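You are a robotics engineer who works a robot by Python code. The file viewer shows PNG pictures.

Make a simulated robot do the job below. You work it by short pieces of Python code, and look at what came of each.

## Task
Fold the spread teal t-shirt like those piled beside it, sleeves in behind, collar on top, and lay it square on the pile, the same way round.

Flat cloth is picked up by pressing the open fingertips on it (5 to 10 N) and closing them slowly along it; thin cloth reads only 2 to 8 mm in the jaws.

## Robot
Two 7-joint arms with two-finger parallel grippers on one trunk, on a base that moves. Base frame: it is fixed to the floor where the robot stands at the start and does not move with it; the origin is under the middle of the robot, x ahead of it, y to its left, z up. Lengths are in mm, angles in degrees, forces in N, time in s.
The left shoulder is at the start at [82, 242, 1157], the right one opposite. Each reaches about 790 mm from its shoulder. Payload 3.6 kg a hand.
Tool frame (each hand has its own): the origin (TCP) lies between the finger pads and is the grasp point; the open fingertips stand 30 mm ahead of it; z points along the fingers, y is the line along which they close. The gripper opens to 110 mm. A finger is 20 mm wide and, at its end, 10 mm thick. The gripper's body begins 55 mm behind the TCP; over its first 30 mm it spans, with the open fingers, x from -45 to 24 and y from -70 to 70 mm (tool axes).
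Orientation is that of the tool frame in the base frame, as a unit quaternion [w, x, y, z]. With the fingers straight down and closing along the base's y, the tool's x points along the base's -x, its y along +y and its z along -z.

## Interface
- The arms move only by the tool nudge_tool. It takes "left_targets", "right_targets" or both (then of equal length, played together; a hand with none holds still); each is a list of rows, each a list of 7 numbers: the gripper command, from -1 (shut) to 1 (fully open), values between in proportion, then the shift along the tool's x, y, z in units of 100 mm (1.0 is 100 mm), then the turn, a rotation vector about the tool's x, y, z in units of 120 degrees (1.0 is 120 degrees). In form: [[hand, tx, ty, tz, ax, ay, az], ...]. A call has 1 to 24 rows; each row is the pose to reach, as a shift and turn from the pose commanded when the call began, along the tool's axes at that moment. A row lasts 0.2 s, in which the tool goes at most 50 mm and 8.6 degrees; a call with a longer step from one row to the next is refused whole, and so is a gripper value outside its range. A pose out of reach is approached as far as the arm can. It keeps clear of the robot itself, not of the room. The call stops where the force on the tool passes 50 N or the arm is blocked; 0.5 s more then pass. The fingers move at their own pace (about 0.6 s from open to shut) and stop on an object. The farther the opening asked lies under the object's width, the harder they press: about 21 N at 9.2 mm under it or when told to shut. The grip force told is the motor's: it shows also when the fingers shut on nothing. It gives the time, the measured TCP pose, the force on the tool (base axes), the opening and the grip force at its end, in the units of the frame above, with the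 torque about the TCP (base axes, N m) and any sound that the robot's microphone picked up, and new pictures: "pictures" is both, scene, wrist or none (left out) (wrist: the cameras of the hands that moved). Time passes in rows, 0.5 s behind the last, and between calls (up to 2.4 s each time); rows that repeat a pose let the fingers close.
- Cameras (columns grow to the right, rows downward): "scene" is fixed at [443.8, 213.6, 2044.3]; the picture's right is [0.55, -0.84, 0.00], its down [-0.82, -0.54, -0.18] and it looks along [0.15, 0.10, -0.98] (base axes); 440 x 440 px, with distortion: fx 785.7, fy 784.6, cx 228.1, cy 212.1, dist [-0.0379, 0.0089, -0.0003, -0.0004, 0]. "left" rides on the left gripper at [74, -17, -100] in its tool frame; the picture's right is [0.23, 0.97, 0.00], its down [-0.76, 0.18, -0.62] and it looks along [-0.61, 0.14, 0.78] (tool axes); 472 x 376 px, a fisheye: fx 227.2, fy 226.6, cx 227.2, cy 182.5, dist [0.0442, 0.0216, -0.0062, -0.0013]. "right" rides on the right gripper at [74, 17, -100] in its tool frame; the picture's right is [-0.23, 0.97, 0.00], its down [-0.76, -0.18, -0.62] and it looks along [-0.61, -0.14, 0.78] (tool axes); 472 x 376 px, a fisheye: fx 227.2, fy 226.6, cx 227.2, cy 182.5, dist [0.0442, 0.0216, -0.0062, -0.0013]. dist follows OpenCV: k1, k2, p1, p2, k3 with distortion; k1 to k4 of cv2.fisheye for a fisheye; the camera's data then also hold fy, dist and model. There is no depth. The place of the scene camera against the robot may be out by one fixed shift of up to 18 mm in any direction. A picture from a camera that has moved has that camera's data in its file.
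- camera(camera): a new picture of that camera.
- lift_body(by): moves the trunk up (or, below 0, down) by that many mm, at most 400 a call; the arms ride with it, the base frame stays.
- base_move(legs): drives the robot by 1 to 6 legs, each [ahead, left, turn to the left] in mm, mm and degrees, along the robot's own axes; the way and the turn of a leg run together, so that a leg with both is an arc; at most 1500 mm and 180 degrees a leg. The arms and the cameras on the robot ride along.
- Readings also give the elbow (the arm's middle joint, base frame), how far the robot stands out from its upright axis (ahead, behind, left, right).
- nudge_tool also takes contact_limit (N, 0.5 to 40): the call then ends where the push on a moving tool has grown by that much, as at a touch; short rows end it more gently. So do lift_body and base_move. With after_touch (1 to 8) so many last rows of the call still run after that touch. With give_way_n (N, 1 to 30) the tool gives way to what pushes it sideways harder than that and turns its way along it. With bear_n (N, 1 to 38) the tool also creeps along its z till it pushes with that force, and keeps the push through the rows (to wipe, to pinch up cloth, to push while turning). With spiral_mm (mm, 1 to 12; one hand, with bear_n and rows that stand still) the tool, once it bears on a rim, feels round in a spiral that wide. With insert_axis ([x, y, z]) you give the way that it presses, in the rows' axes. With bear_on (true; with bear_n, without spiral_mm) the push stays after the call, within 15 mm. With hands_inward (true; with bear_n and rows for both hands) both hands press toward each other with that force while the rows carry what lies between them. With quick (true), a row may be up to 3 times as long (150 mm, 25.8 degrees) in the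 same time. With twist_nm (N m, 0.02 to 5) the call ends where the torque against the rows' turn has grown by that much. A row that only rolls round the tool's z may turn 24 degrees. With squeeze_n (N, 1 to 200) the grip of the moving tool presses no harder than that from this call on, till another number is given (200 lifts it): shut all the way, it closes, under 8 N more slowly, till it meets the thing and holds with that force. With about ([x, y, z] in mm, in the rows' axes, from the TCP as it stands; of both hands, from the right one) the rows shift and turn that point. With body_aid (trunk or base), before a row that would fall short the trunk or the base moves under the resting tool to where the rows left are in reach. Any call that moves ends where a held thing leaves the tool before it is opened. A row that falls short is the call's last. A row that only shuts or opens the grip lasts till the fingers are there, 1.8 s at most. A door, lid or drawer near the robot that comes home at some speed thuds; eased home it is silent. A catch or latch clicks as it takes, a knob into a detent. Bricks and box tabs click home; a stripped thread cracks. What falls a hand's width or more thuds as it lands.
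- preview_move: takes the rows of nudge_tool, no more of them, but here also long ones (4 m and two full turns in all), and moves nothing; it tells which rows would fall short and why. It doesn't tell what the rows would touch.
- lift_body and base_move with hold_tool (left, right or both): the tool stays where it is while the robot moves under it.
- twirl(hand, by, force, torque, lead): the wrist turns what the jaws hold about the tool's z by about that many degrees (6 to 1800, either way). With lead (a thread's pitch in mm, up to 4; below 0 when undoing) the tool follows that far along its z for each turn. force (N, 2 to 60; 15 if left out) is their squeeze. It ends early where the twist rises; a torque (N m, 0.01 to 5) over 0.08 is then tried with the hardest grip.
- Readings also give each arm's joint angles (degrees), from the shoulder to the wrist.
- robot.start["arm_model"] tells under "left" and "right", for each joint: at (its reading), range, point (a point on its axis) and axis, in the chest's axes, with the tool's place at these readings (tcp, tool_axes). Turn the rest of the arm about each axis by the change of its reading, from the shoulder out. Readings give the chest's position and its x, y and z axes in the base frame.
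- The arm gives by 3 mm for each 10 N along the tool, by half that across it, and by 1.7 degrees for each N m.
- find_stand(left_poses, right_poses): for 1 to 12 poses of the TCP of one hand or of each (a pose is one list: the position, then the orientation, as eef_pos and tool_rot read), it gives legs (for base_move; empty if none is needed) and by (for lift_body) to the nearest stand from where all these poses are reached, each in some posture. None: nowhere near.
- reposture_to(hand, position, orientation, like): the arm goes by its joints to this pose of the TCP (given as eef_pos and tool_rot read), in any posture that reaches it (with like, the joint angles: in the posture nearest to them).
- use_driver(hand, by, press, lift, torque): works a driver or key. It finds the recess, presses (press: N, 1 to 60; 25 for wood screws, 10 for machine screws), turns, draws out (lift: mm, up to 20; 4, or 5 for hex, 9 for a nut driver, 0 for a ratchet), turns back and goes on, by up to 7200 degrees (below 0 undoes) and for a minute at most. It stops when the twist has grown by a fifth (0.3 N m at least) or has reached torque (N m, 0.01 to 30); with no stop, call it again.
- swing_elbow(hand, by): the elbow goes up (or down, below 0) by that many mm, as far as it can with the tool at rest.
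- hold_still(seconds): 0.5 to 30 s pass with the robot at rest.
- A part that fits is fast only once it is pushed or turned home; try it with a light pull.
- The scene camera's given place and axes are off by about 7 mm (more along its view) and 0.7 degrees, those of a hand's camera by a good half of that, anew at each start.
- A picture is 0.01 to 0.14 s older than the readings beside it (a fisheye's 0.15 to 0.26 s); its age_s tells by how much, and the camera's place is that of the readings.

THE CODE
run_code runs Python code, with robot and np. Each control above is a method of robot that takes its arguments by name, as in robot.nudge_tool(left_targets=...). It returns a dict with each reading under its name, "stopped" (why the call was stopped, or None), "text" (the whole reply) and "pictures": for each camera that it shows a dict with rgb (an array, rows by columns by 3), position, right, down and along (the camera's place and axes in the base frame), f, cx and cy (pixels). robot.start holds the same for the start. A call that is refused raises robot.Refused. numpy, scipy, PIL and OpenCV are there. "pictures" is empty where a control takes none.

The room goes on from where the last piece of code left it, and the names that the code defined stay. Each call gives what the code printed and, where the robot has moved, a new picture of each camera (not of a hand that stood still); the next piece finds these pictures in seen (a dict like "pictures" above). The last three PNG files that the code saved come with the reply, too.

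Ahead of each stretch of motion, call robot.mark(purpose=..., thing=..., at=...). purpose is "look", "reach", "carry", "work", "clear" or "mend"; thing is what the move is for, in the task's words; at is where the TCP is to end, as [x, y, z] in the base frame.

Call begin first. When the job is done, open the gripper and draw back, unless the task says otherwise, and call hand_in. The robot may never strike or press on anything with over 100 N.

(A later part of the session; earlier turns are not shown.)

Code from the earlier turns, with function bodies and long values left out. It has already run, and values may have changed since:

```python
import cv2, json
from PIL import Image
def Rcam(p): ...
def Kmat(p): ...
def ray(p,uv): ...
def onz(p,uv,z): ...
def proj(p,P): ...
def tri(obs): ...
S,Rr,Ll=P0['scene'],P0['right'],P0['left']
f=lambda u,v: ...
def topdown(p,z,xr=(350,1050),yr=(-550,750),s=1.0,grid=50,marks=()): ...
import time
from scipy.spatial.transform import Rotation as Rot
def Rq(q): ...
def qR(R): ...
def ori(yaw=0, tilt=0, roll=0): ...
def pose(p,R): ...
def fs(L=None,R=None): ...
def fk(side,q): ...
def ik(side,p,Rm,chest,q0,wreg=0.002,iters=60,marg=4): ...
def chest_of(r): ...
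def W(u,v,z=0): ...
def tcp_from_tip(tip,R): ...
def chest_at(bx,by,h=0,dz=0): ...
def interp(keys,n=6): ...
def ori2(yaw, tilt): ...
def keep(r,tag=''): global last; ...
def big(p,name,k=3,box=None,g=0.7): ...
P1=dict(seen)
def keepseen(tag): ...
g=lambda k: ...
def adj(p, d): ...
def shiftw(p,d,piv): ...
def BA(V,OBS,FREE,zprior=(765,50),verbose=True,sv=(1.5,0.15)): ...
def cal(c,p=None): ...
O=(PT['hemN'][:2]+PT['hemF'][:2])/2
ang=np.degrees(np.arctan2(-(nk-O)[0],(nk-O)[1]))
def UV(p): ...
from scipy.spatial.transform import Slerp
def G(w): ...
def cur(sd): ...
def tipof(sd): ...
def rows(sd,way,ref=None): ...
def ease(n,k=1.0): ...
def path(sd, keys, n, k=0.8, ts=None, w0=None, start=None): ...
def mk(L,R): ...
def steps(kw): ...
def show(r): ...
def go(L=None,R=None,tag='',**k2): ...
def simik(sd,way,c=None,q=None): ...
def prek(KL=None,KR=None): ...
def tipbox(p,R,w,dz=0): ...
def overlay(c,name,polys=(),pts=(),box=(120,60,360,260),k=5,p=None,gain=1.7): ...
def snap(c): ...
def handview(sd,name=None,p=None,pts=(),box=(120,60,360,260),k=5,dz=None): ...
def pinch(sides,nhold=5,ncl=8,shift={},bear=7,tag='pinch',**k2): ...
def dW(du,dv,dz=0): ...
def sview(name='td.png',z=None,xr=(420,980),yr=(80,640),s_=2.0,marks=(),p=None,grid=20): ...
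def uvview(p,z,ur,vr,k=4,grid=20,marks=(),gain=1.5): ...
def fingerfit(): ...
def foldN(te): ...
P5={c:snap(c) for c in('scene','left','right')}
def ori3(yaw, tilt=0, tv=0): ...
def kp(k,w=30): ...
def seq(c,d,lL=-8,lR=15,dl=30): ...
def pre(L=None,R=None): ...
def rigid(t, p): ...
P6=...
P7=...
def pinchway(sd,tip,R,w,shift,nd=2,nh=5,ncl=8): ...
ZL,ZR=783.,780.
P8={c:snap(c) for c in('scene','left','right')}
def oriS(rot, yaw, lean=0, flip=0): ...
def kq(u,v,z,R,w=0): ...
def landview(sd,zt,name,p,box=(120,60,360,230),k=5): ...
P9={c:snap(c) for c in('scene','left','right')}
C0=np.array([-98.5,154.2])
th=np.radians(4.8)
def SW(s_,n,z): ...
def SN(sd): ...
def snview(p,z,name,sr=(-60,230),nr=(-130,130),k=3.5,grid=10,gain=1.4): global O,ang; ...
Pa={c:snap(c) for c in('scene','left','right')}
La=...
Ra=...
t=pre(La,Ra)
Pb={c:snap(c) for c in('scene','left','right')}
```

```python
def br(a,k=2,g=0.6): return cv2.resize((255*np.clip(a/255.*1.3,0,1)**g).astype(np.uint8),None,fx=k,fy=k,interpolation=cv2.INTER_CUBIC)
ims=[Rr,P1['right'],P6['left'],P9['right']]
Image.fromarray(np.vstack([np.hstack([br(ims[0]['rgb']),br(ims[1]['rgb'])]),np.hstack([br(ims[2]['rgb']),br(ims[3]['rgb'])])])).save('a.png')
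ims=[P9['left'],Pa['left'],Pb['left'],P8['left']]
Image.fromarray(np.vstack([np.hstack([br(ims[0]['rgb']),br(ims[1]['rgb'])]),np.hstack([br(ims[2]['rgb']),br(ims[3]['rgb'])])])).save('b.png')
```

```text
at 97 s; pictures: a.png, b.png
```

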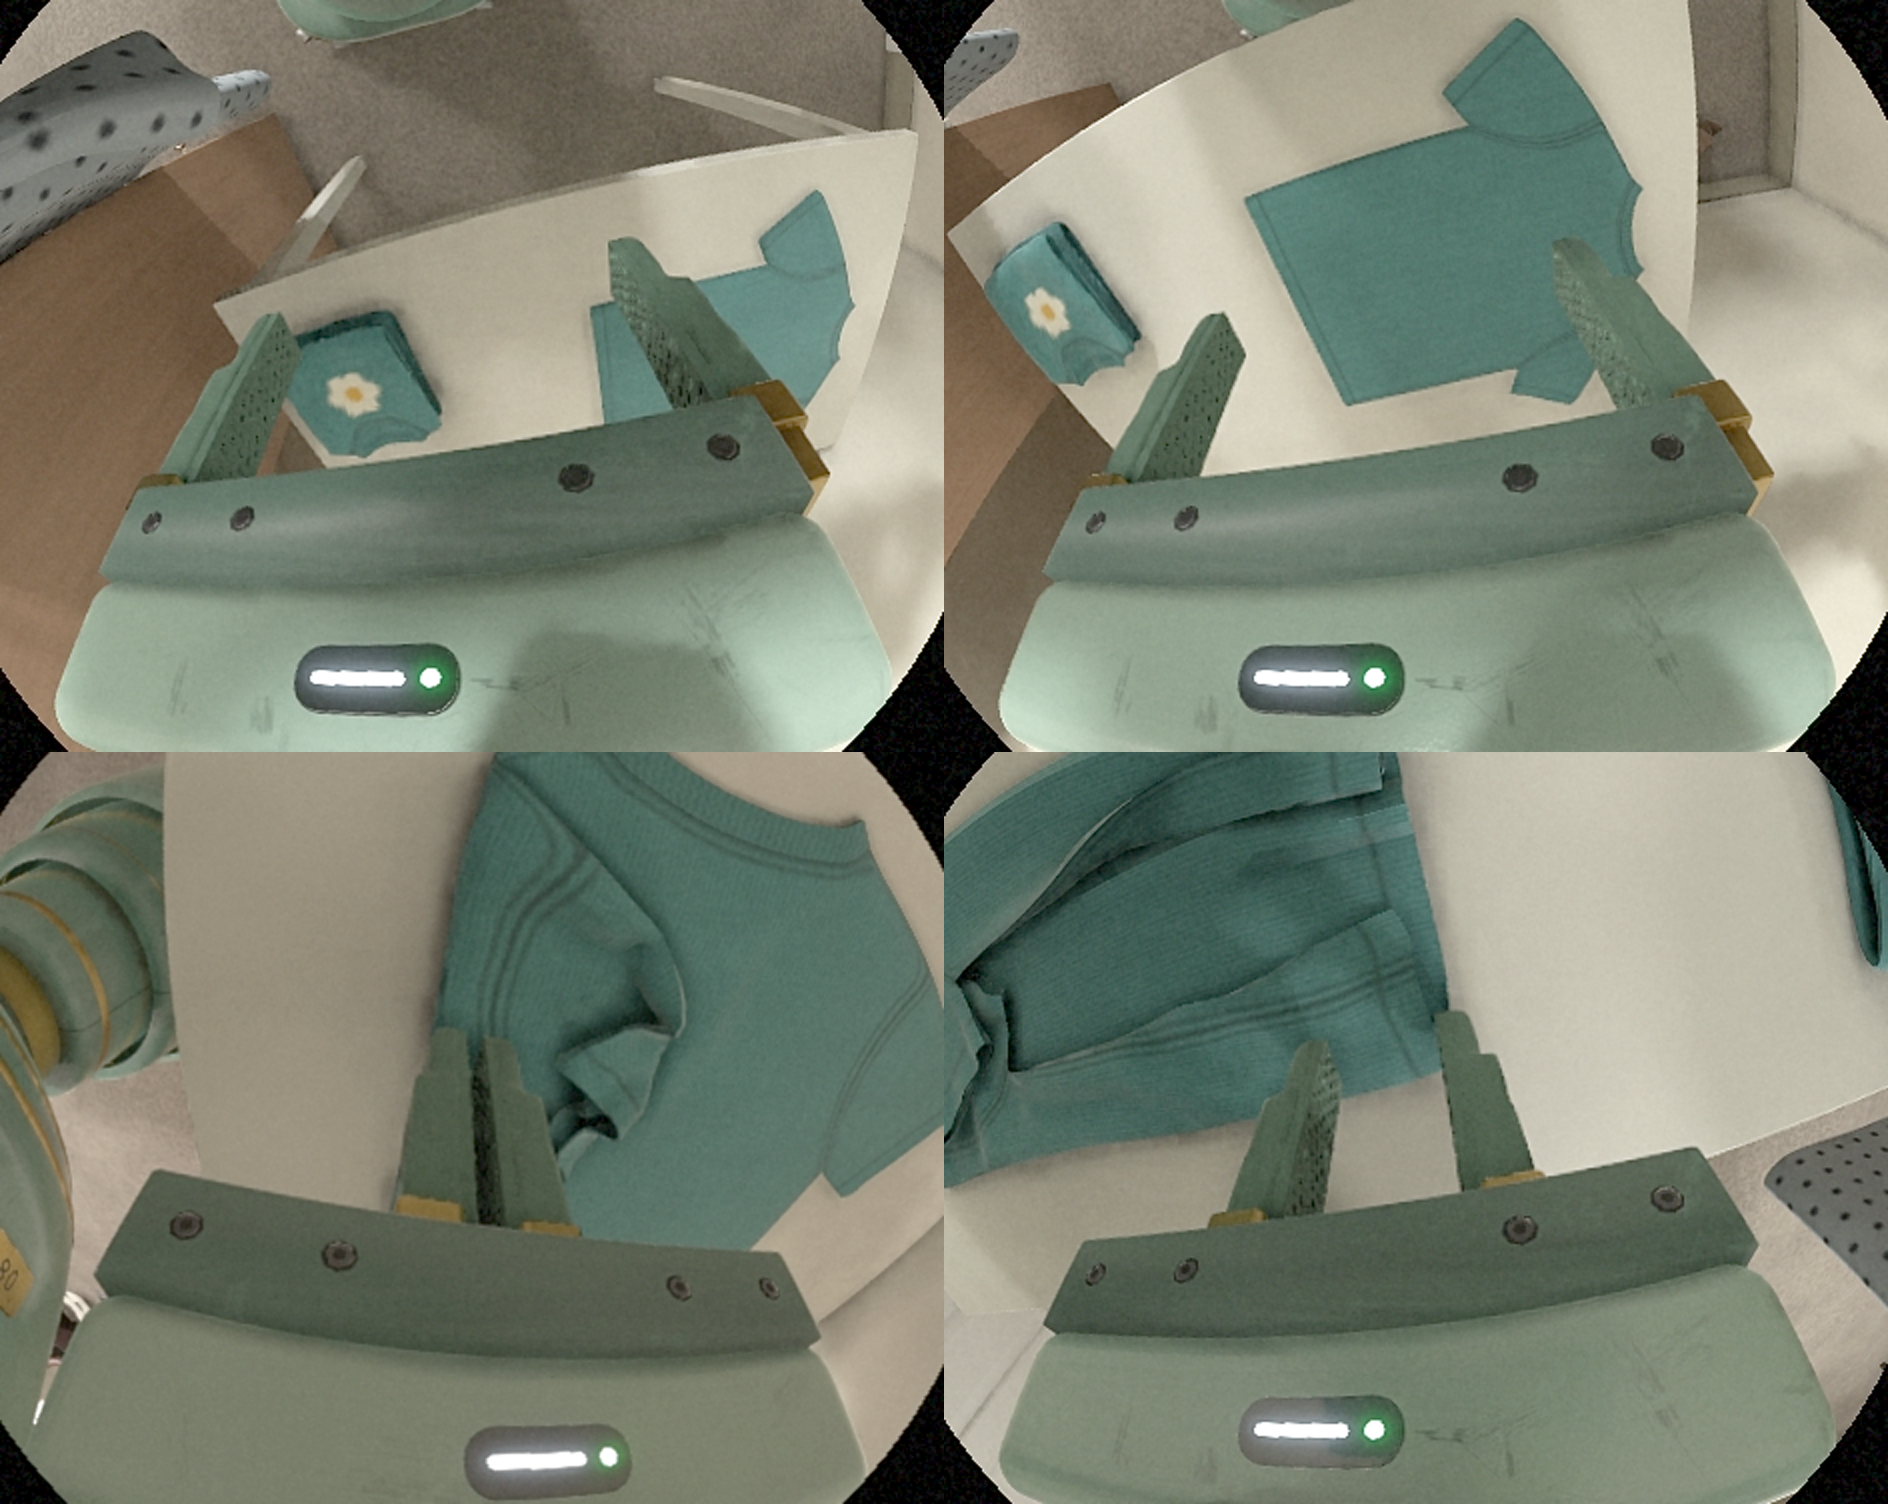

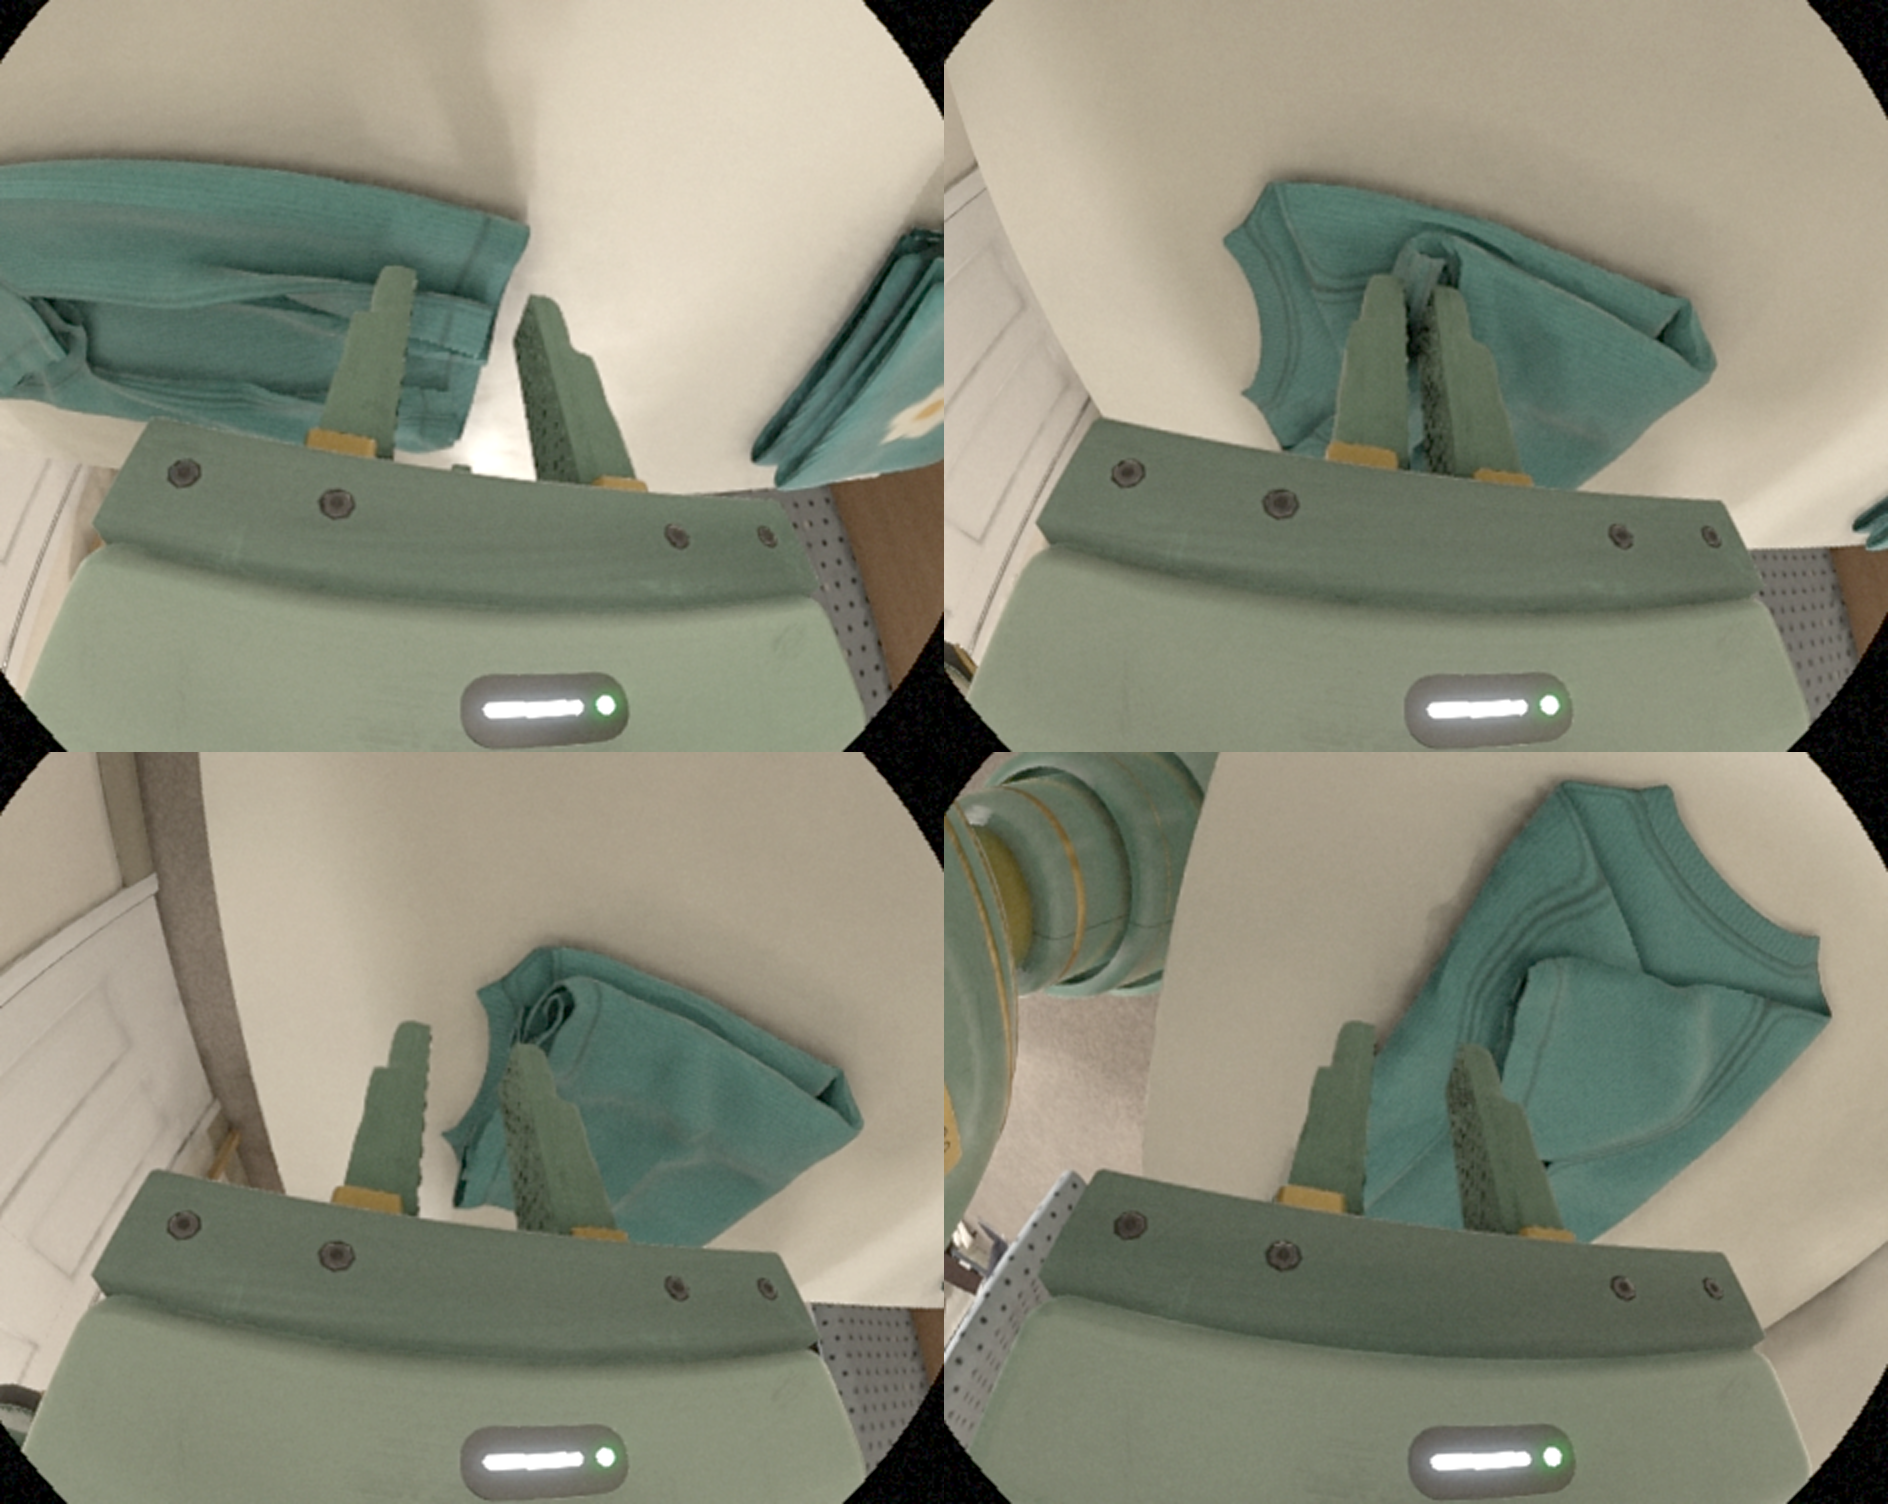

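```python
R0c,R1c,R9=cal('right',Rr),cal('right',P1['right']),cal('right',P9['right'])
print('low corner',tri([(R0c,(135,40)),(R1c,(37,20))]),tri([(R0c,(135,40)),(R9,(411,214))]),tri([(R1c,(37,20)),(R9,(411,214))]))
def hit_y(p,uv,y):
    d=ray(p,uv); o=np.array(p['position']); return o+d*((y-o[1])/d[:,1])[:,None]
for y in(-300,-380,-420):
    print(y,'R0 edge',hit_y(R0c,[(135,40),(107,40),(85,23),(70,15),(35,29),(0,50),(0,130),(60,90)],y).round().tolist())
    print('   R9 edge',hit_y(R9,[(411,214),(440,240),(471,270),(471,185)],y).round().tolist())
    print('   L9 edge',hit_y(cal('left',P9['left']),[(415,243),(432,300),(445,350),(375,246)],y).round().tolist())
# plane views on y=-410
def yview(p,y,xr=(-200,600),zr=(0,1400),k=0.6):
    zs=np.arange(zr[1],zr[0],-1/k); xs=np.arange(xr[0],xr[1],1/k); Z,X=np.meshgrid(zs,xs,indexing='ij')
    uv=proj(p,np.c_[X.ravel(),np.full(X.size,y),Z.ravel()]).astype(np.float32)
    im=cv2.remap(np.ascontiguousarray(p['rgb']),uv[:,0].reshape(X.shape),uv[:,1].reshape(X.shape),cv2.INTER_CUBIC); im=br(im,1)
    for z in range(0,1401,200): cv2.line(im,(0,int((zr[1]-z)*k)),(2000,int((zr[1]-z)*k)),(255,255,0),1); cv2.putText(im,str(z),(2,int((zr[1]-z)*k)-2),0,0.4,(255,255,0),1)
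    for x in range(-200,601,100): cv2.line(im,(int((x-xr[0])*k),0),(int((x-xr[0])*k),2000),(255,255,0),1); cv2.putText(im,str(x),(int((x-xr[0])*k)+2,12),0,0.4,(255,255,0),1)
    return im
Image.fromarray(np.hstack([yview(p,-410) for p in(R0c,R9,cal('left',P9['left']),cal('left',P8['left']))])).save('a.png')
```

```text
low corner (array([ 238.3, -178.3,  575.7]), [4.7, 4.7]) (array([ 236.3, -167.6,  598.8]), [1.0, 1.0]) (array([ 257.4, -147.5,  620.8]), [1.8, 1.8])
-300 R0 edge [[216.0, -300.0, 244.0], [194.0, -300.0, 484.0], [130.0, -300.0, 576.0], [104.0, -300.0, 635.0], [130.0, -300.0, 784.0], [156.0, -300.0, 895.0], [280.0, -300.0, 974.0], [275.0, -300.0, 791.0]]
   R9 edge [[96.0, -300.0, 445.0], [101.0, -300.0, 587.0], [105.0, -300.0, 712.0], [293.0, -300.0, 642.0]]
   L9 edge [[381.0, -300.0, 736.0], [372.0, -300.0, 870.0], [372.0, -300.0, 979.0], [243.0, -300.0, 670.0]]
-380 R0 edge [[204.0, -380.0, 32.0], [177.0, -380.0, 323.0], [100.0, -380.0, 435.0], [68.0, -380.0, 507.0], [100.0, -380.0, 688.0], [131.0, -380.0, 823.0], [281.0, -380.0, 920.0], [276.0, -380.0, 697.0]]
   R9 edge [[11.0, -380.0, 351.0], [16.0, -380.0, 519.0], [21.0, -380.0, 667.0], [244.0, -380.0, 584.0]]
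   L9 edge [[317.0, -380.0, 704.0], [306.0, -380.0, 861.0], [306.0, -380.0, 989.0], [154.0, -380.0, 626.0]]
-420 R0 edge [[198.0, -420.0, -74.0], [169.0, -420.0, 243.0], [85.0, -420.0, 365.0], [49.0, -420.0, 443.0], [84.0, -420.0, 640.0], [119.0, -420.0, 788.0], [282.0, -420.0, 893.0], [277.0, -420.0, 650.0]]
   R9 edge [[-32.0, -420.0, 304.0], [-26.0, -420.0, 485.0], [-21.0, -420.0, 645.0], [219.0, -420.0, 555.0]]
   L9 edge [[285.0, -420.0, 688.0], [274.0, -420.0, 857.0], [274.0, -420.0, 994.0], [110.0, -420.0, 604.0]]
at 97 s; pictures: a.png
```

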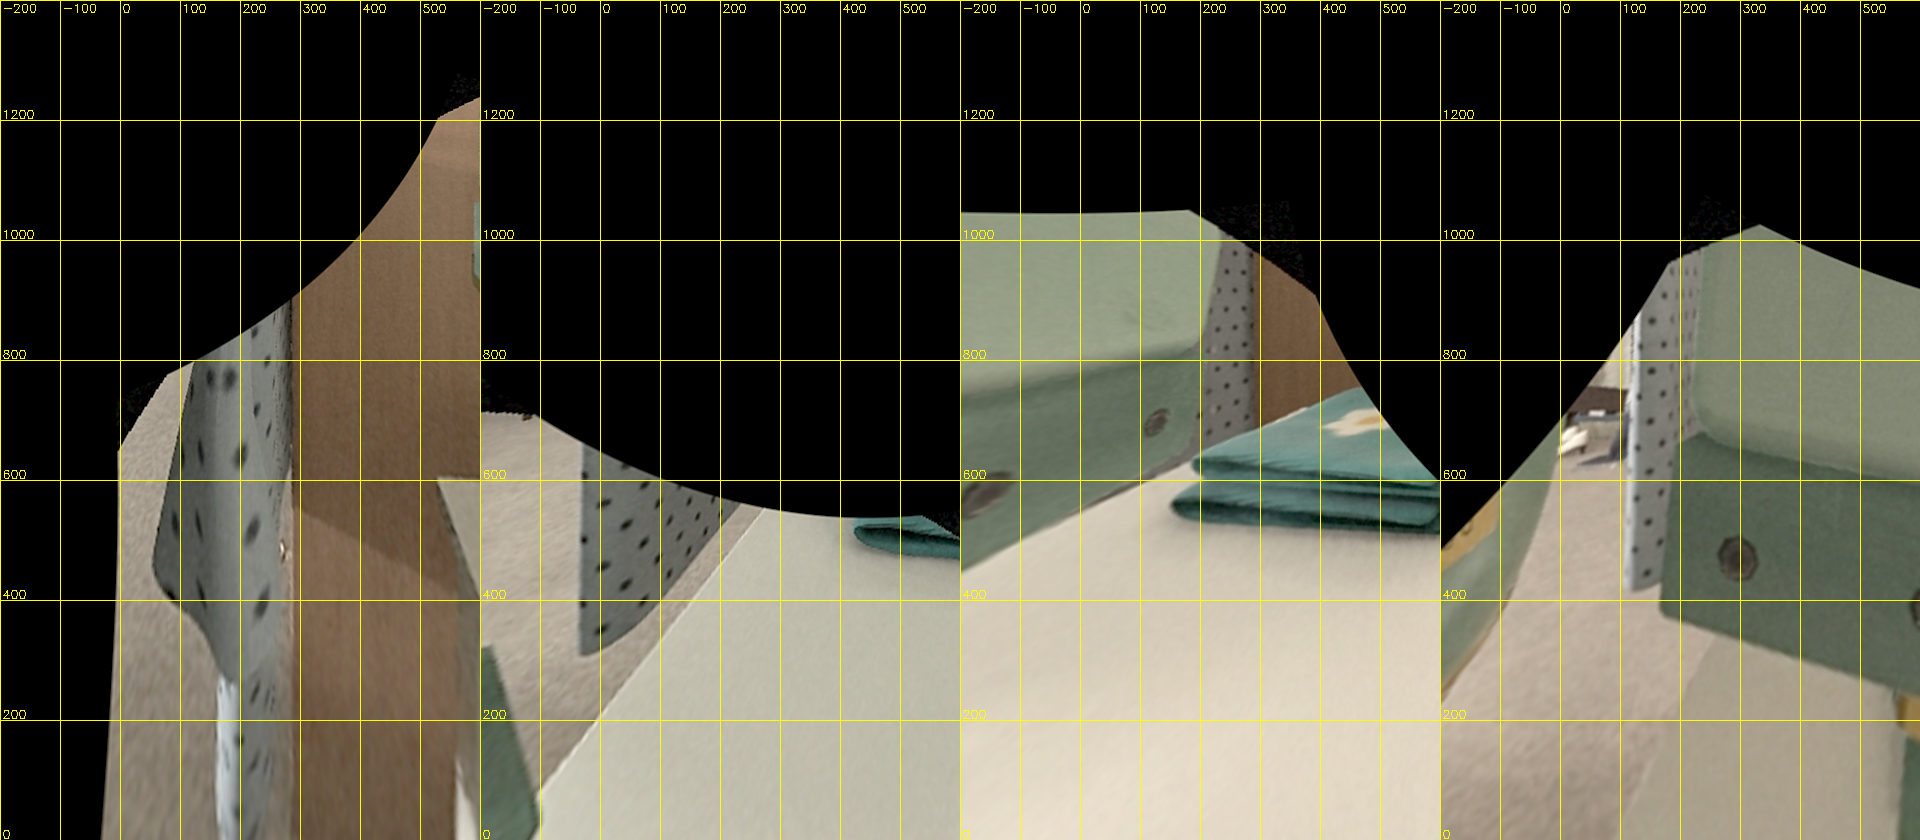

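```python
def xview(p,x,yr=(-700,50),zr=(400,1400),k=0.62):
    zs=np.arange(zr[1],zr[0],-1/k); ys=np.arange(yr[0],yr[1],1/k); Z,Y=np.meshgrid(zs,ys,indexing='ij')
    uv=proj(p,np.c_[np.full(Y.size,x),Y.ravel(),Z.ravel()]).astype(np.float32)
    im=cv2.remap(np.ascontiguousarray(p['rgb']),uv[:,0].reshape(Y.shape),uv[:,1].reshape(Y.shape),cv2.INTER_CUBIC); im=br(im,1)
    ov=im.copy()
    for z in range(zr[0],zr[1]+1,100): cv2.line(ov,(0,int((zr[1]-z)*k)),(2000,int((zr[1]-z)*k)),(255,255,0),1); cv2.putText(im,str(z),(2,int((zr[1]-z)*k)-2),0,0.4,(255,255,0),1)
    for y in range(yr[0],yr[1]+1,100): cv2.line(ov,(int((y-yr[0])*k),0),(int((y-yr[0])*k),2000),(255,255,0),1); cv2.putText(im,str(y),(int((y-yr[0])*k)+2,12),0,0.4,(255,255,0),1)
    return cv2.addWeighted(ov,0.3,im,0.7,0)
vs=[R1c,R9,cal('left',P9['left']),cal('left',Pa['left']),cal('left',Pb['left']),cal('left',P8['left']),cal('left',P7['left']),cal('left',P5['left'])]
for v in vs: print(v['position'])
ims=[xview(v,240) for v in vs]
Image.fromarray(np.vstack([np.hstack(ims[:4]),np.hstack(ims[4:])])).save('a.png')
big(Rr,'b.png',7,(0,0,170,150),g=0.55)
```

```text
[ 469.7  341.4 1224.7]
[559.2 133.7 953.3]
[743.6 153.5 921.1]
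[772.  452.8 926.1]
[773.  518.8 958.7]
[500.8 454.6 964.4]
[657.  467.9 951.8]
[720.6 439.6 966.7]
at 97 s; pictures: a.png, b.png
```

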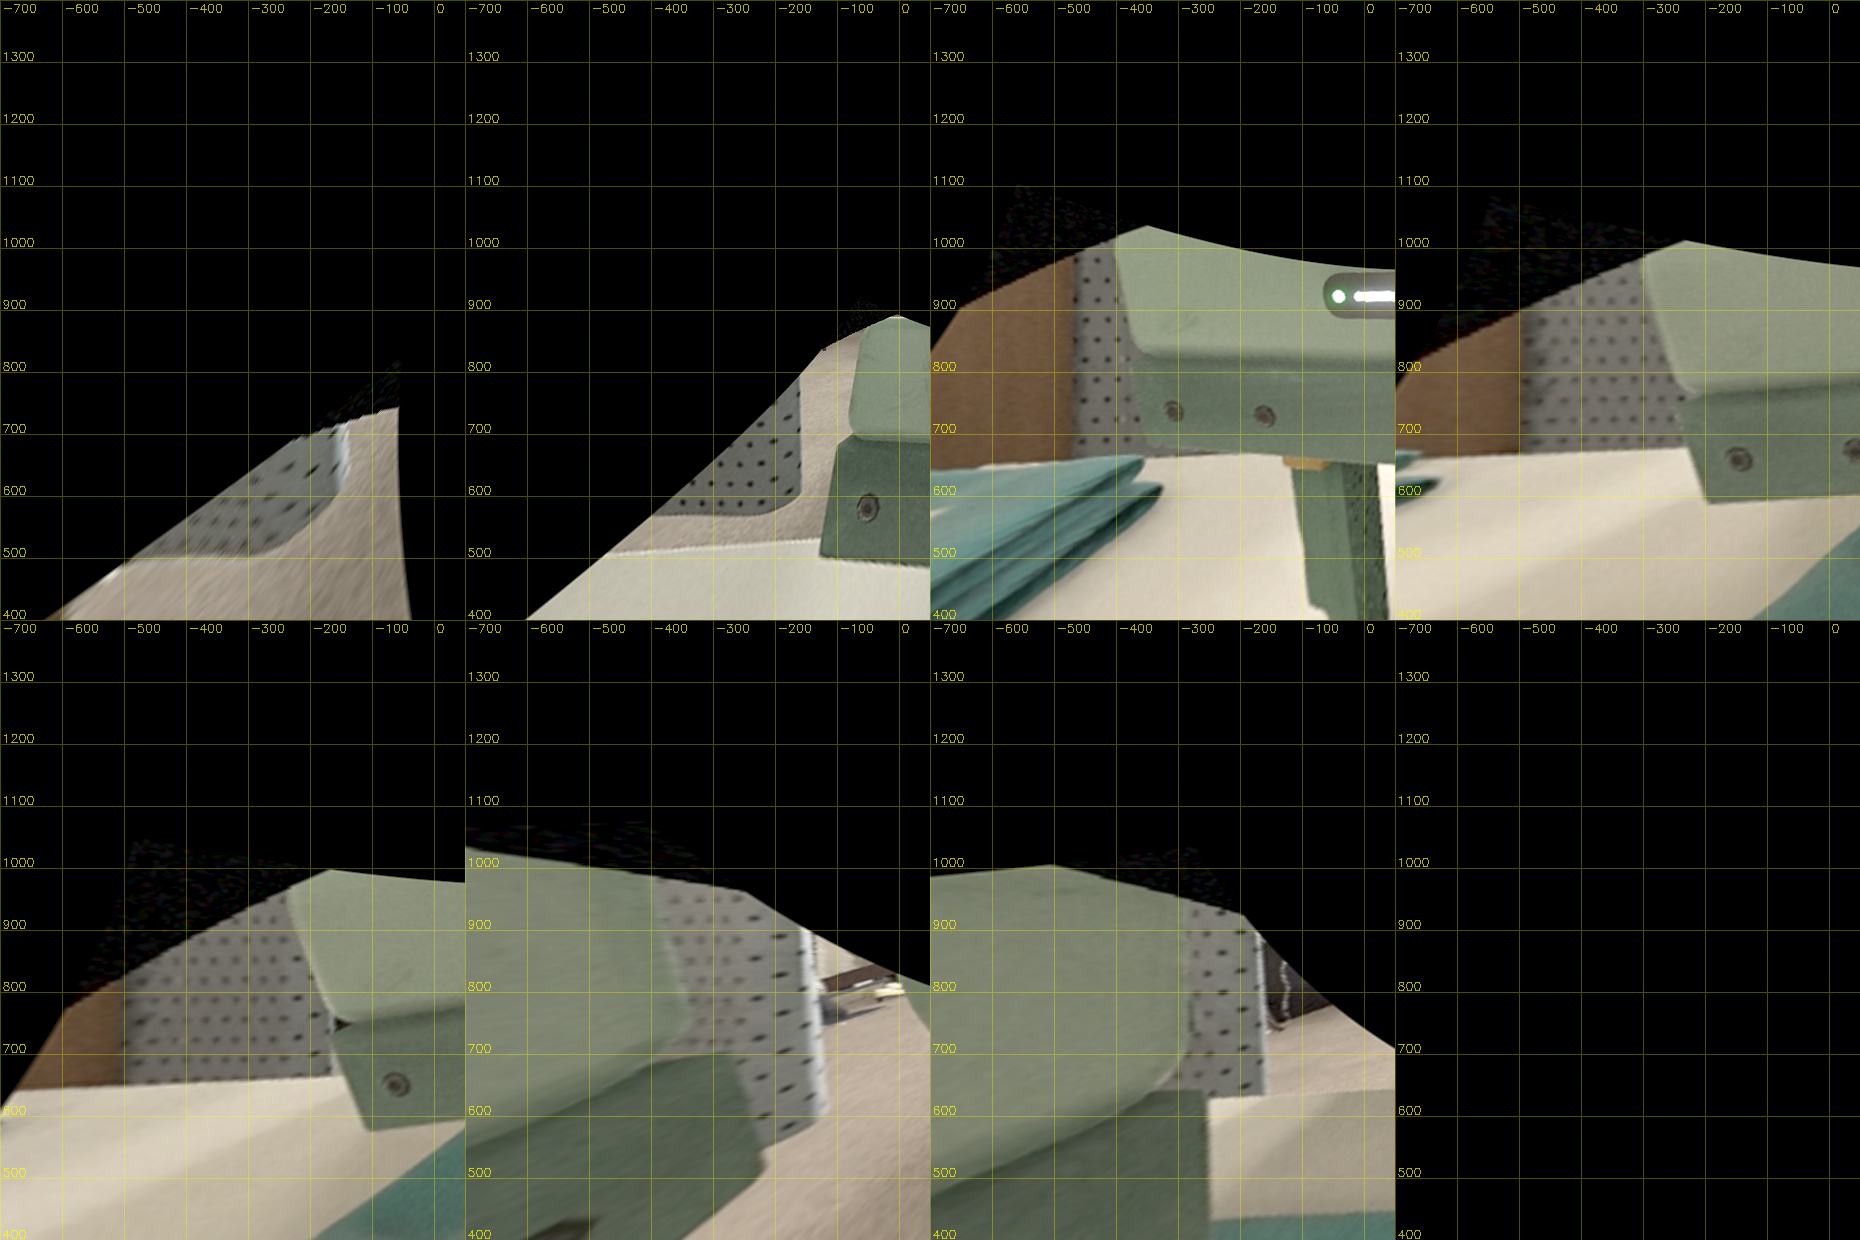

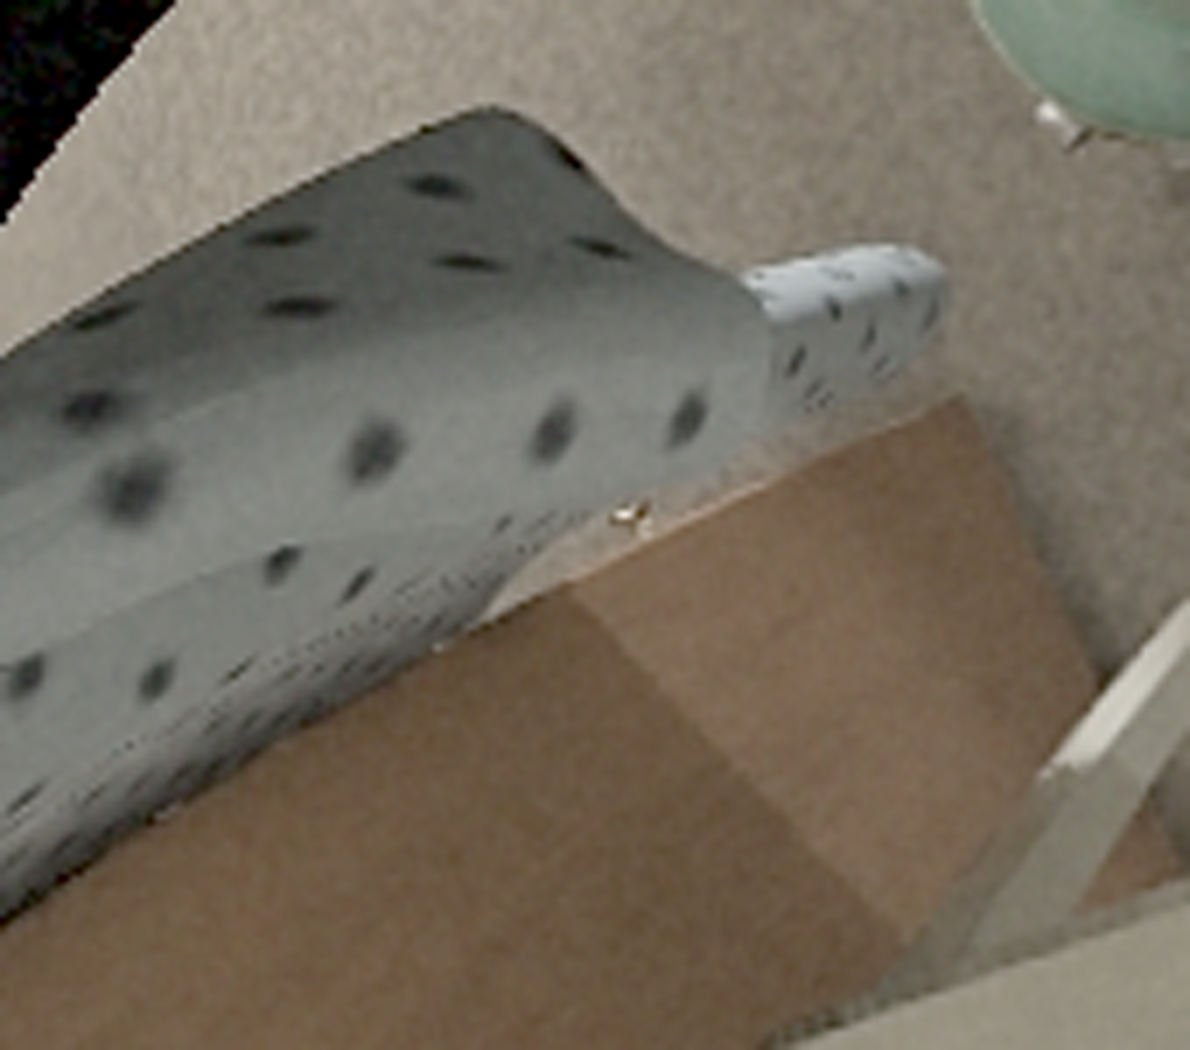

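```python
f7=g(7)
def vline(p,uvs):
    d=ray(p,uvs); h=np.hypot(d[:,0],d[:,1]); return np.degrees(np.arctan2(d[:,1],d[:,0])), -d[:,2]/h
for nm,uvs in {'sleeve A':[(688,420),(553,435),(375,450),(133,487)],'sleeve B':[(600,248),(468,262),(300,305),(90,408)],'sleeve C':[(568,158),(435,186),(278,237),(105,315)],'mid':[(505,520),(283,565),(25,675)],'body':[(902,290),(835,307)],'body2':[(930,315),(870,333),(795,362)]}.items():
    az,t=vline(R0c,[f7(*u) for u in uvs]); print(nm,az,t.round(3).tolist(),np.diff(t).round(3).tolist())
Image.fromarray(xview(R9,235,yr=(-450,-100),zr=(520,850),k=3)).save('a.png')
print(tri([(R0c,(133,38)),(R9,(411,214))]))
az,t=vline(R0c,[(70,15),(110,45),(105,40),(0,50),(107,60),(70,88)]); print(az,t)
```

```text
sleeve A [ -94.1  -96.1  -98.5 -100.8] [1.73, 1.47, 1.208, 0.936] [-0.26, -0.262, -0.272]
sleeve B [-105.9 -106.5 -106.1 -104.3] [1.632, 1.399, 1.161, 0.918] [-0.233, -0.239, -0.243]
sleeve C [-111.4 -110.7 -109.4 -107.7] [1.585, 1.362, 1.147, 0.951] [-0.224, -0.215, -0.196]
mid [-92.7 -95.2 -95.8] [1.348, 1.055, 0.785] [-0.293, -0.271]
body [-98.9 -98.8] [2.435, 2.191] [-0.244]
body2 [-96.2 -96.1 -95.6] [2.522, 2.284, 2.032] [-0.238, -0.253]
(array([ 228.9, -174.3,  590.7]), [1.2, 1.2])
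[-114.5  -99.1 -102.1 -107.4  -92.4  -88.3] [1.5 2.  1.9 0.9 1.9 1.3]
at 97 s; pictures: a.png
```

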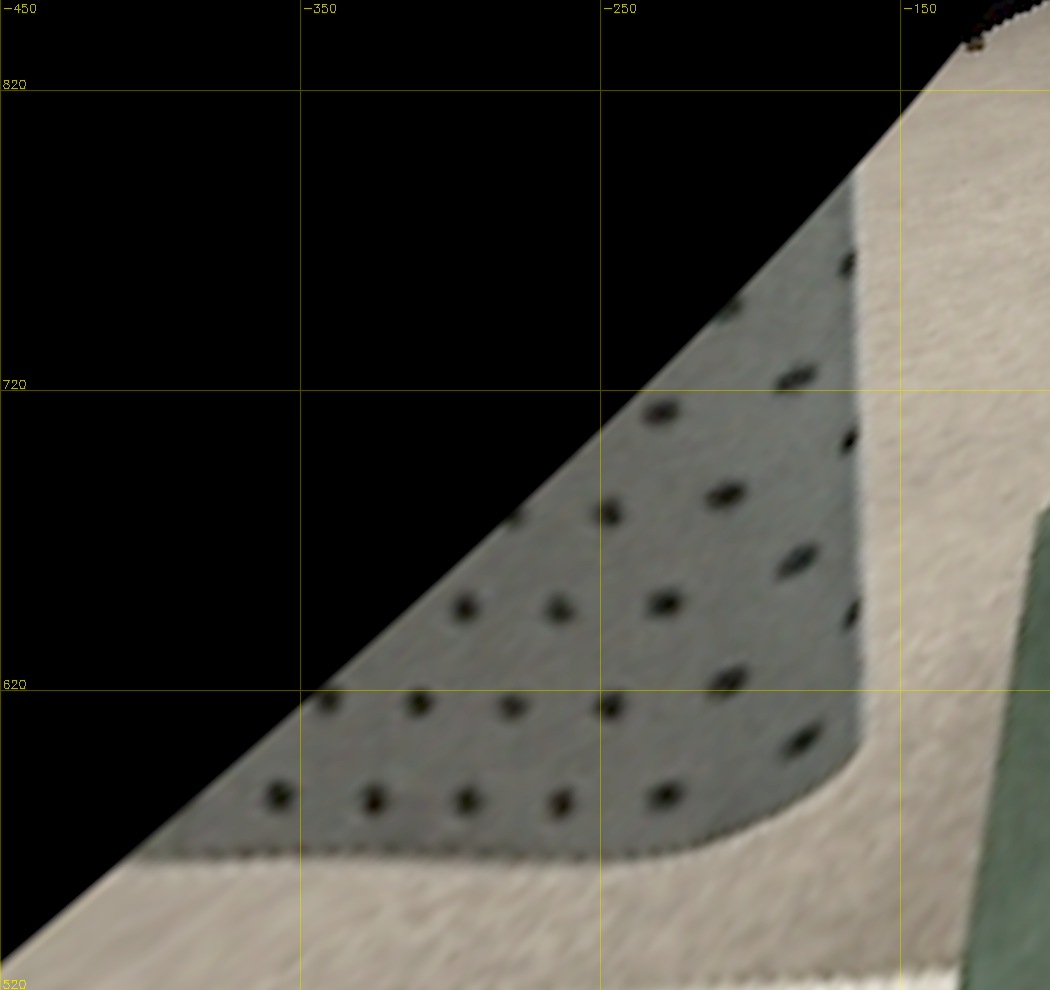

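```python
for nm in('P6','P8'):
    p=cal('left',globals()[nm]['left']); print(p['position'])
ims=[yview(cal('left',P6['left']),330,xr=(100,500),zr=(300,1100),k=1.2),yview(cal('left',P8['left']),330,xr=(100,500),zr=(300,1100),k=1.2)]
def yview2(p,y,xr=(100,500),zr=(300,1100),k=1.2):
    zs=np.arange(zr[1],zr[0],-1/k); xs=np.arange(xr[0],xr[1],1/k); Z,X=np.meshgrid(zs,xs,indexing='ij')
    uv=proj(p,np.c_[X.ravel(),np.full(X.size,y),Z.ravel()]).astype(np.float32)
    im=br(cv2.remap(np.ascontiguousarray(p['rgb']),uv[:,0].reshape(X.shape),uv[:,1].reshape(X.shape),cv2.INTER_CUBIC),1)
    for z in range(zr[0],zr[1]+1,100): cv2.line(im,(0,int((zr[1]-z)*k)),(2000,int((zr[1]-z)*k)),(255,255,0),1); cv2.putText(im,str(z),(2,int((zr[1]-z)*k)-2),0,0.4,(255,255,0),1)
    for x in range(xr[0],xr[1]+1,50): cv2.line(im,(int((x-xr[0])*k),0),(int((x-xr[0])*k),2000),(255,255,0),1); cv2.putText(im,str(x),(int((x-xr[0])*k)+2,12),0,0.4,(255,255,0),1)
    return im
Image.fromarray(np.hstack([yview2(cal('left',P6['left']),270),yview2(cal('left',P8['left']),270),yview2(cal('left',P7['left']),270)])).save('a.png')
```

```text
[511.6 463.  937.2]
[500.8 454.6 964.4]
at 97 s; pictures: a.png
```

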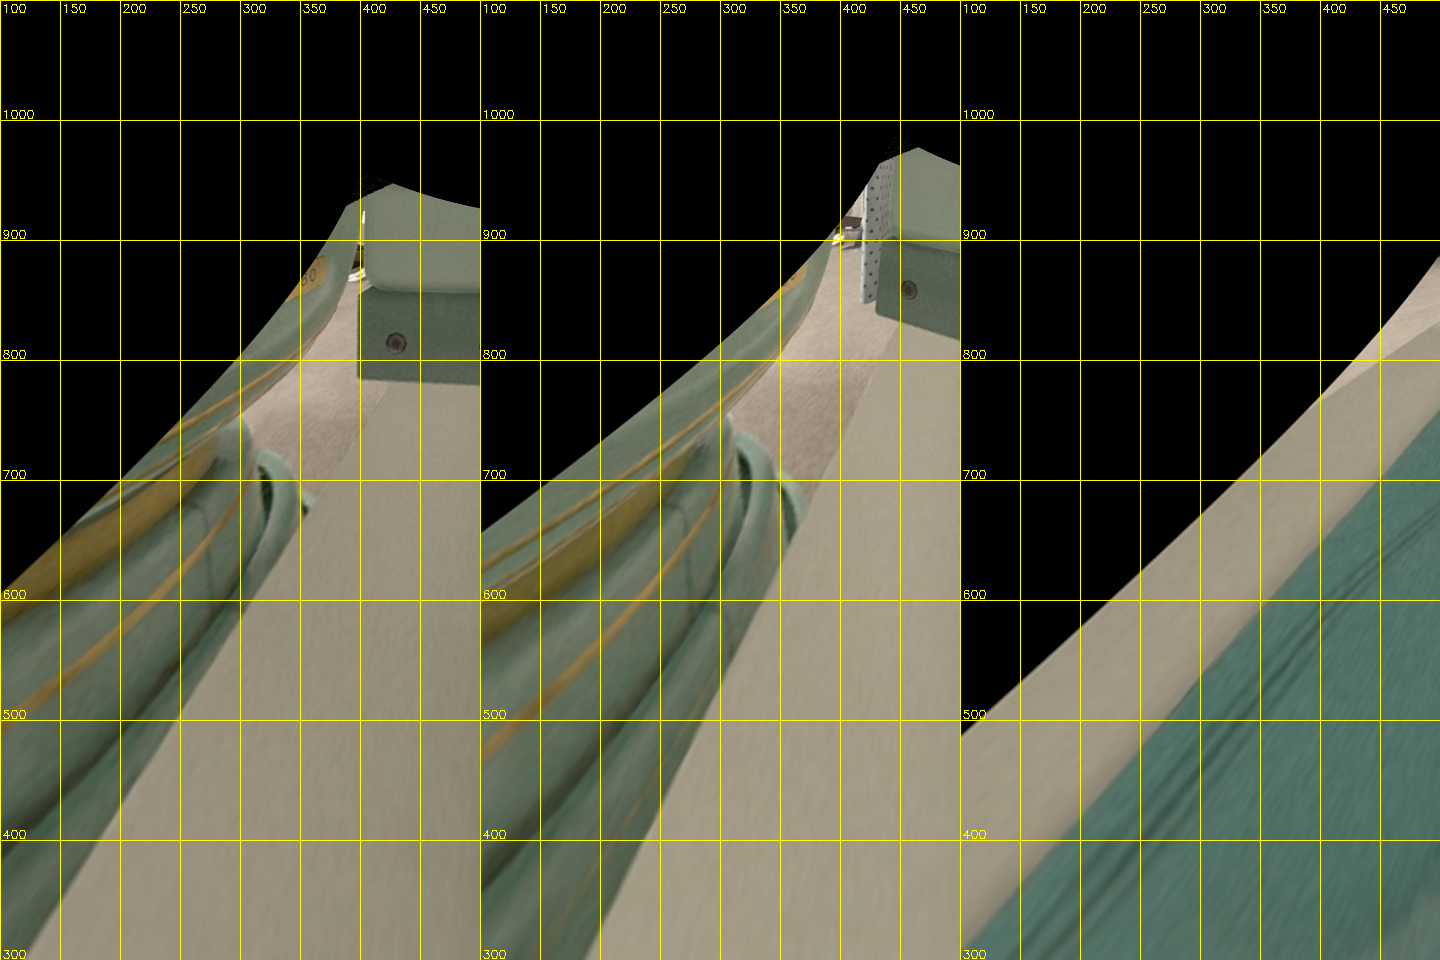

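```python
FP=np.array([521.,-145.]); PA=7.0
def PW(s_,l,z):
    a=np.radians(PA); return np.array([FP[0]+s_*np.cos(a)-l*np.sin(a),FP[1]+s_*np.sin(a)+l*np.cos(a),z])
ROTP=PA+90-ang     # strip-frame turn at the pile
BOX=[((195,280),(-700,-160),(570,1300)),((170,260),(-200,-70),(950,1100)),((170,260),(-200,-120),(1100,1300)),((285,900),(-900,-400),(0,2000))]
def dbox(P):
    P=np.atleast_2d(P); return min(np.linalg.norm(np.maximum(0,np.maximum(np.array([b[0] for b in B])-P,P-np.array([b[1] for b in B]))),axis=1).min() for B in BOX)
def clear(q,c):
    t,R,pts,_=fk('right',q); P=(c[1]@pts.T).T+c[0]; u=np.linspace(0,1,8)[:,None]
    return min(dbox(P[1])-70,dbox(P[1]*(1-u)+P[3]*u)-55,dbox(P[3]*(1-u)+P[5]*u)-50)
def lerpway(a,b,n):
    sl=Slerp([0,1],Rot.concatenate([a[1],b[1]])); return [(a[0]*(1-t)+b[0]*t,sl(t),0) for t in np.linspace(0,1,n+1)[1:]]
def kt(tip,R): return (tcp_from_tip(tip,R),R,0)
def run(sd,keys,c,q,n=4):
    out=[]
    for a,b in zip(keys[:-1],keys[1:]):
        for p,R,_ in lerpway(a,b,n):
            q,e,el=ik(sd,p,R.as_matrix(),c,q,marg=3); out.append((e,q,el))
    return out
def swing(sd,q,c,dz):
    t,R,pts,_=fk(sd,q); p=c[1]@t+c[0]; Rm=c[1]@R; z0=(c[1]@pts[3]+c[0])[2]
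    for i in range(60):
        t,R,pts,axs=fk(sd,q); J=np.vstack([np.cross(axs,t-pts).T,200*axs.T]); nv=np.linalg.svd(J)[2][-1]
        g_=sum(nv[j]*(c[1]@np.cross(axs[j],pts[3]-pts[j]))[2] for j in range(3))
        q2,e,el=ik(sd,p,Rm,c,q+np.sign(g_*dz)*nv*3,marg=3)
        if e>1: break
        q=q2
        if abs(el[2]-z0)>=abs(dz): break
    return q
def base_T(b0,b1):
    Rz=Rot.from_euler('z',b1[2]-b0[2],degrees=True); return lambda p,R:(Rz.apply(np.array(p)-[b0[0],b0[1],0])+[b1[0],b1[1],b1[3]],Rz*R,0)
B0=last['robot x, y, heading']
def trial(st,lL=-22,lR=5,fl0=-30,fl1=-10,sw=0,verbose=False):
    c0=chest_of(last); T=base_T(B0,st); Ti=lambda k:(Rot.from_euler('z',B0[2]-st[2],degrees=True).apply(k[0]-[st[0],st[1],st[3]])+[B0[0],B0[1],0],Rot.from_euler('z',B0[2]-st[2],degrees=True)*k[1],0)
    c1=(T(c0[0],Rot.identity())[0],T(c0[0],Rot.from_matrix(c0[1]))[1].as_matrix()); res={}
    for sd,sg,le in(('left',1,lL),('right',-1,lR)):
        k0=[cur(sd)+(0,),kt(SW(8,sg*60,790),oriS(-5,-180,le,12)),kt(SW(120,sg*60,1045),oriS(-5,-180,le,-10))]
        # ready pose at the old stand: the same as over the pile, but 150 mm to the left of it
        rdy=kt(PW(185,sg*60+90,1050),oriS(ROTP,-180,le,fl0)); k0.append(Ti(rdy))
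        a=run(sd,k0,c0,np.array(last[sd+'_joint angles']),5); q=a[-1][1]
        if sd=='right' and sw: q=swing(sd,q,c1,sw)
        k1=[rdy,kt(PW(185,sg*60,1045),oriS(ROTP,-180,le,fl0)),kt(PW(90,sg*60,950),oriS(ROTP,-180,le,(fl0+fl1)/2)),kt(PW(12,sg*60,838),oriS(ROTP,-180,le,fl1)),kt(PW(-20,sg*60,870),oriS(ROTP,-180,le,fl1/2))]
        b=run(sd,k1,c1,q,3); res[sd]=(max(x[0] for x in a),max(x[0] for x in b))
        if sd=='right': res['clear']=min(clear(x[1],c1) for x in b)
        if verbose:
            for x in a[4::5]+b[2::3]: print(sd,round(x[0],1),x[1],x[2])
    return {k:np.round(v).tolist() for k,v in res.items()}
t0=time.time()
for st in [(230,230,-20,0),(255,230,-20,0),(255,200,-15,0),(255,170,-10,0),(255,140,0,0),(255,250,-25,0),(255,200,-15,120),(255,170,-10,120)]:
    print(st,trial(st),trial(st,sw=150))
print(time.time()-t0)
```

```text
(230, 230, -20, 0) {'left': [24.0, 0.0], 'right': [21.0, 0.0], 'clear': -55.0} {'left': [24.0, 0.0], 'right': [21.0, 0.0], 'clear': -55.0}
(255, 230, -20, 0) {'left': [24.0, 0.0], 'right': [21.0, 0.0], 'clear': -55.0} {'left': [24.0, 0.0], 'right': [21.0, 0.0], 'clear': -55.0}
(255, 200, -15, 0) {'left': [24.0, 0.0], 'right': [21.0, 0.0], 'clear': -55.0} {'left': [24.0, 0.0], 'right': [21.0, 0.0], 'clear': -55.0}
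(255, 170, -10, 0) {'left': [24.0, 0.0], 'right': [21.0, 0.0], 'clear': -55.0} {'left': [24.0, 0.0], 'right': [21.0, 0.0], 'clear': -55.0}
(255, 140, 0, 0) {'left': [24.0, 0.0], 'right': [21.0, 32.0], 'clear': -55.0} {'left': [24.0, 0.0], 'right': [21.0, 32.0], 'clear': -55.0}
(255, 250, -25, 0) {'left': [24.0, 0.0], 'right': [21.0, 0.0], 'clear': -55.0} {'left': [24.0, 0.0], 'right': [21.0, 0.0], 'clear': -55.0}
(255, 200, -15, 120) {'left': [24.0, 0.0], 'right': [21.0, 0.0], 'clear': -44.0} {'left': [24.0, 0.0], 'right': [21.0, 0.0], 'clear': -44.0}
(255, 170, -10, 120) {'left': [24.0, 0.0], 'right': [21.0, 0.0], 'clear': -46.0} {'left': [24.0, 0.0], 'right': [21.0, 0.0], 'clear': -46.0}
3.431579351425171
at 97 s; pictures: none, as the robot has not moved
```

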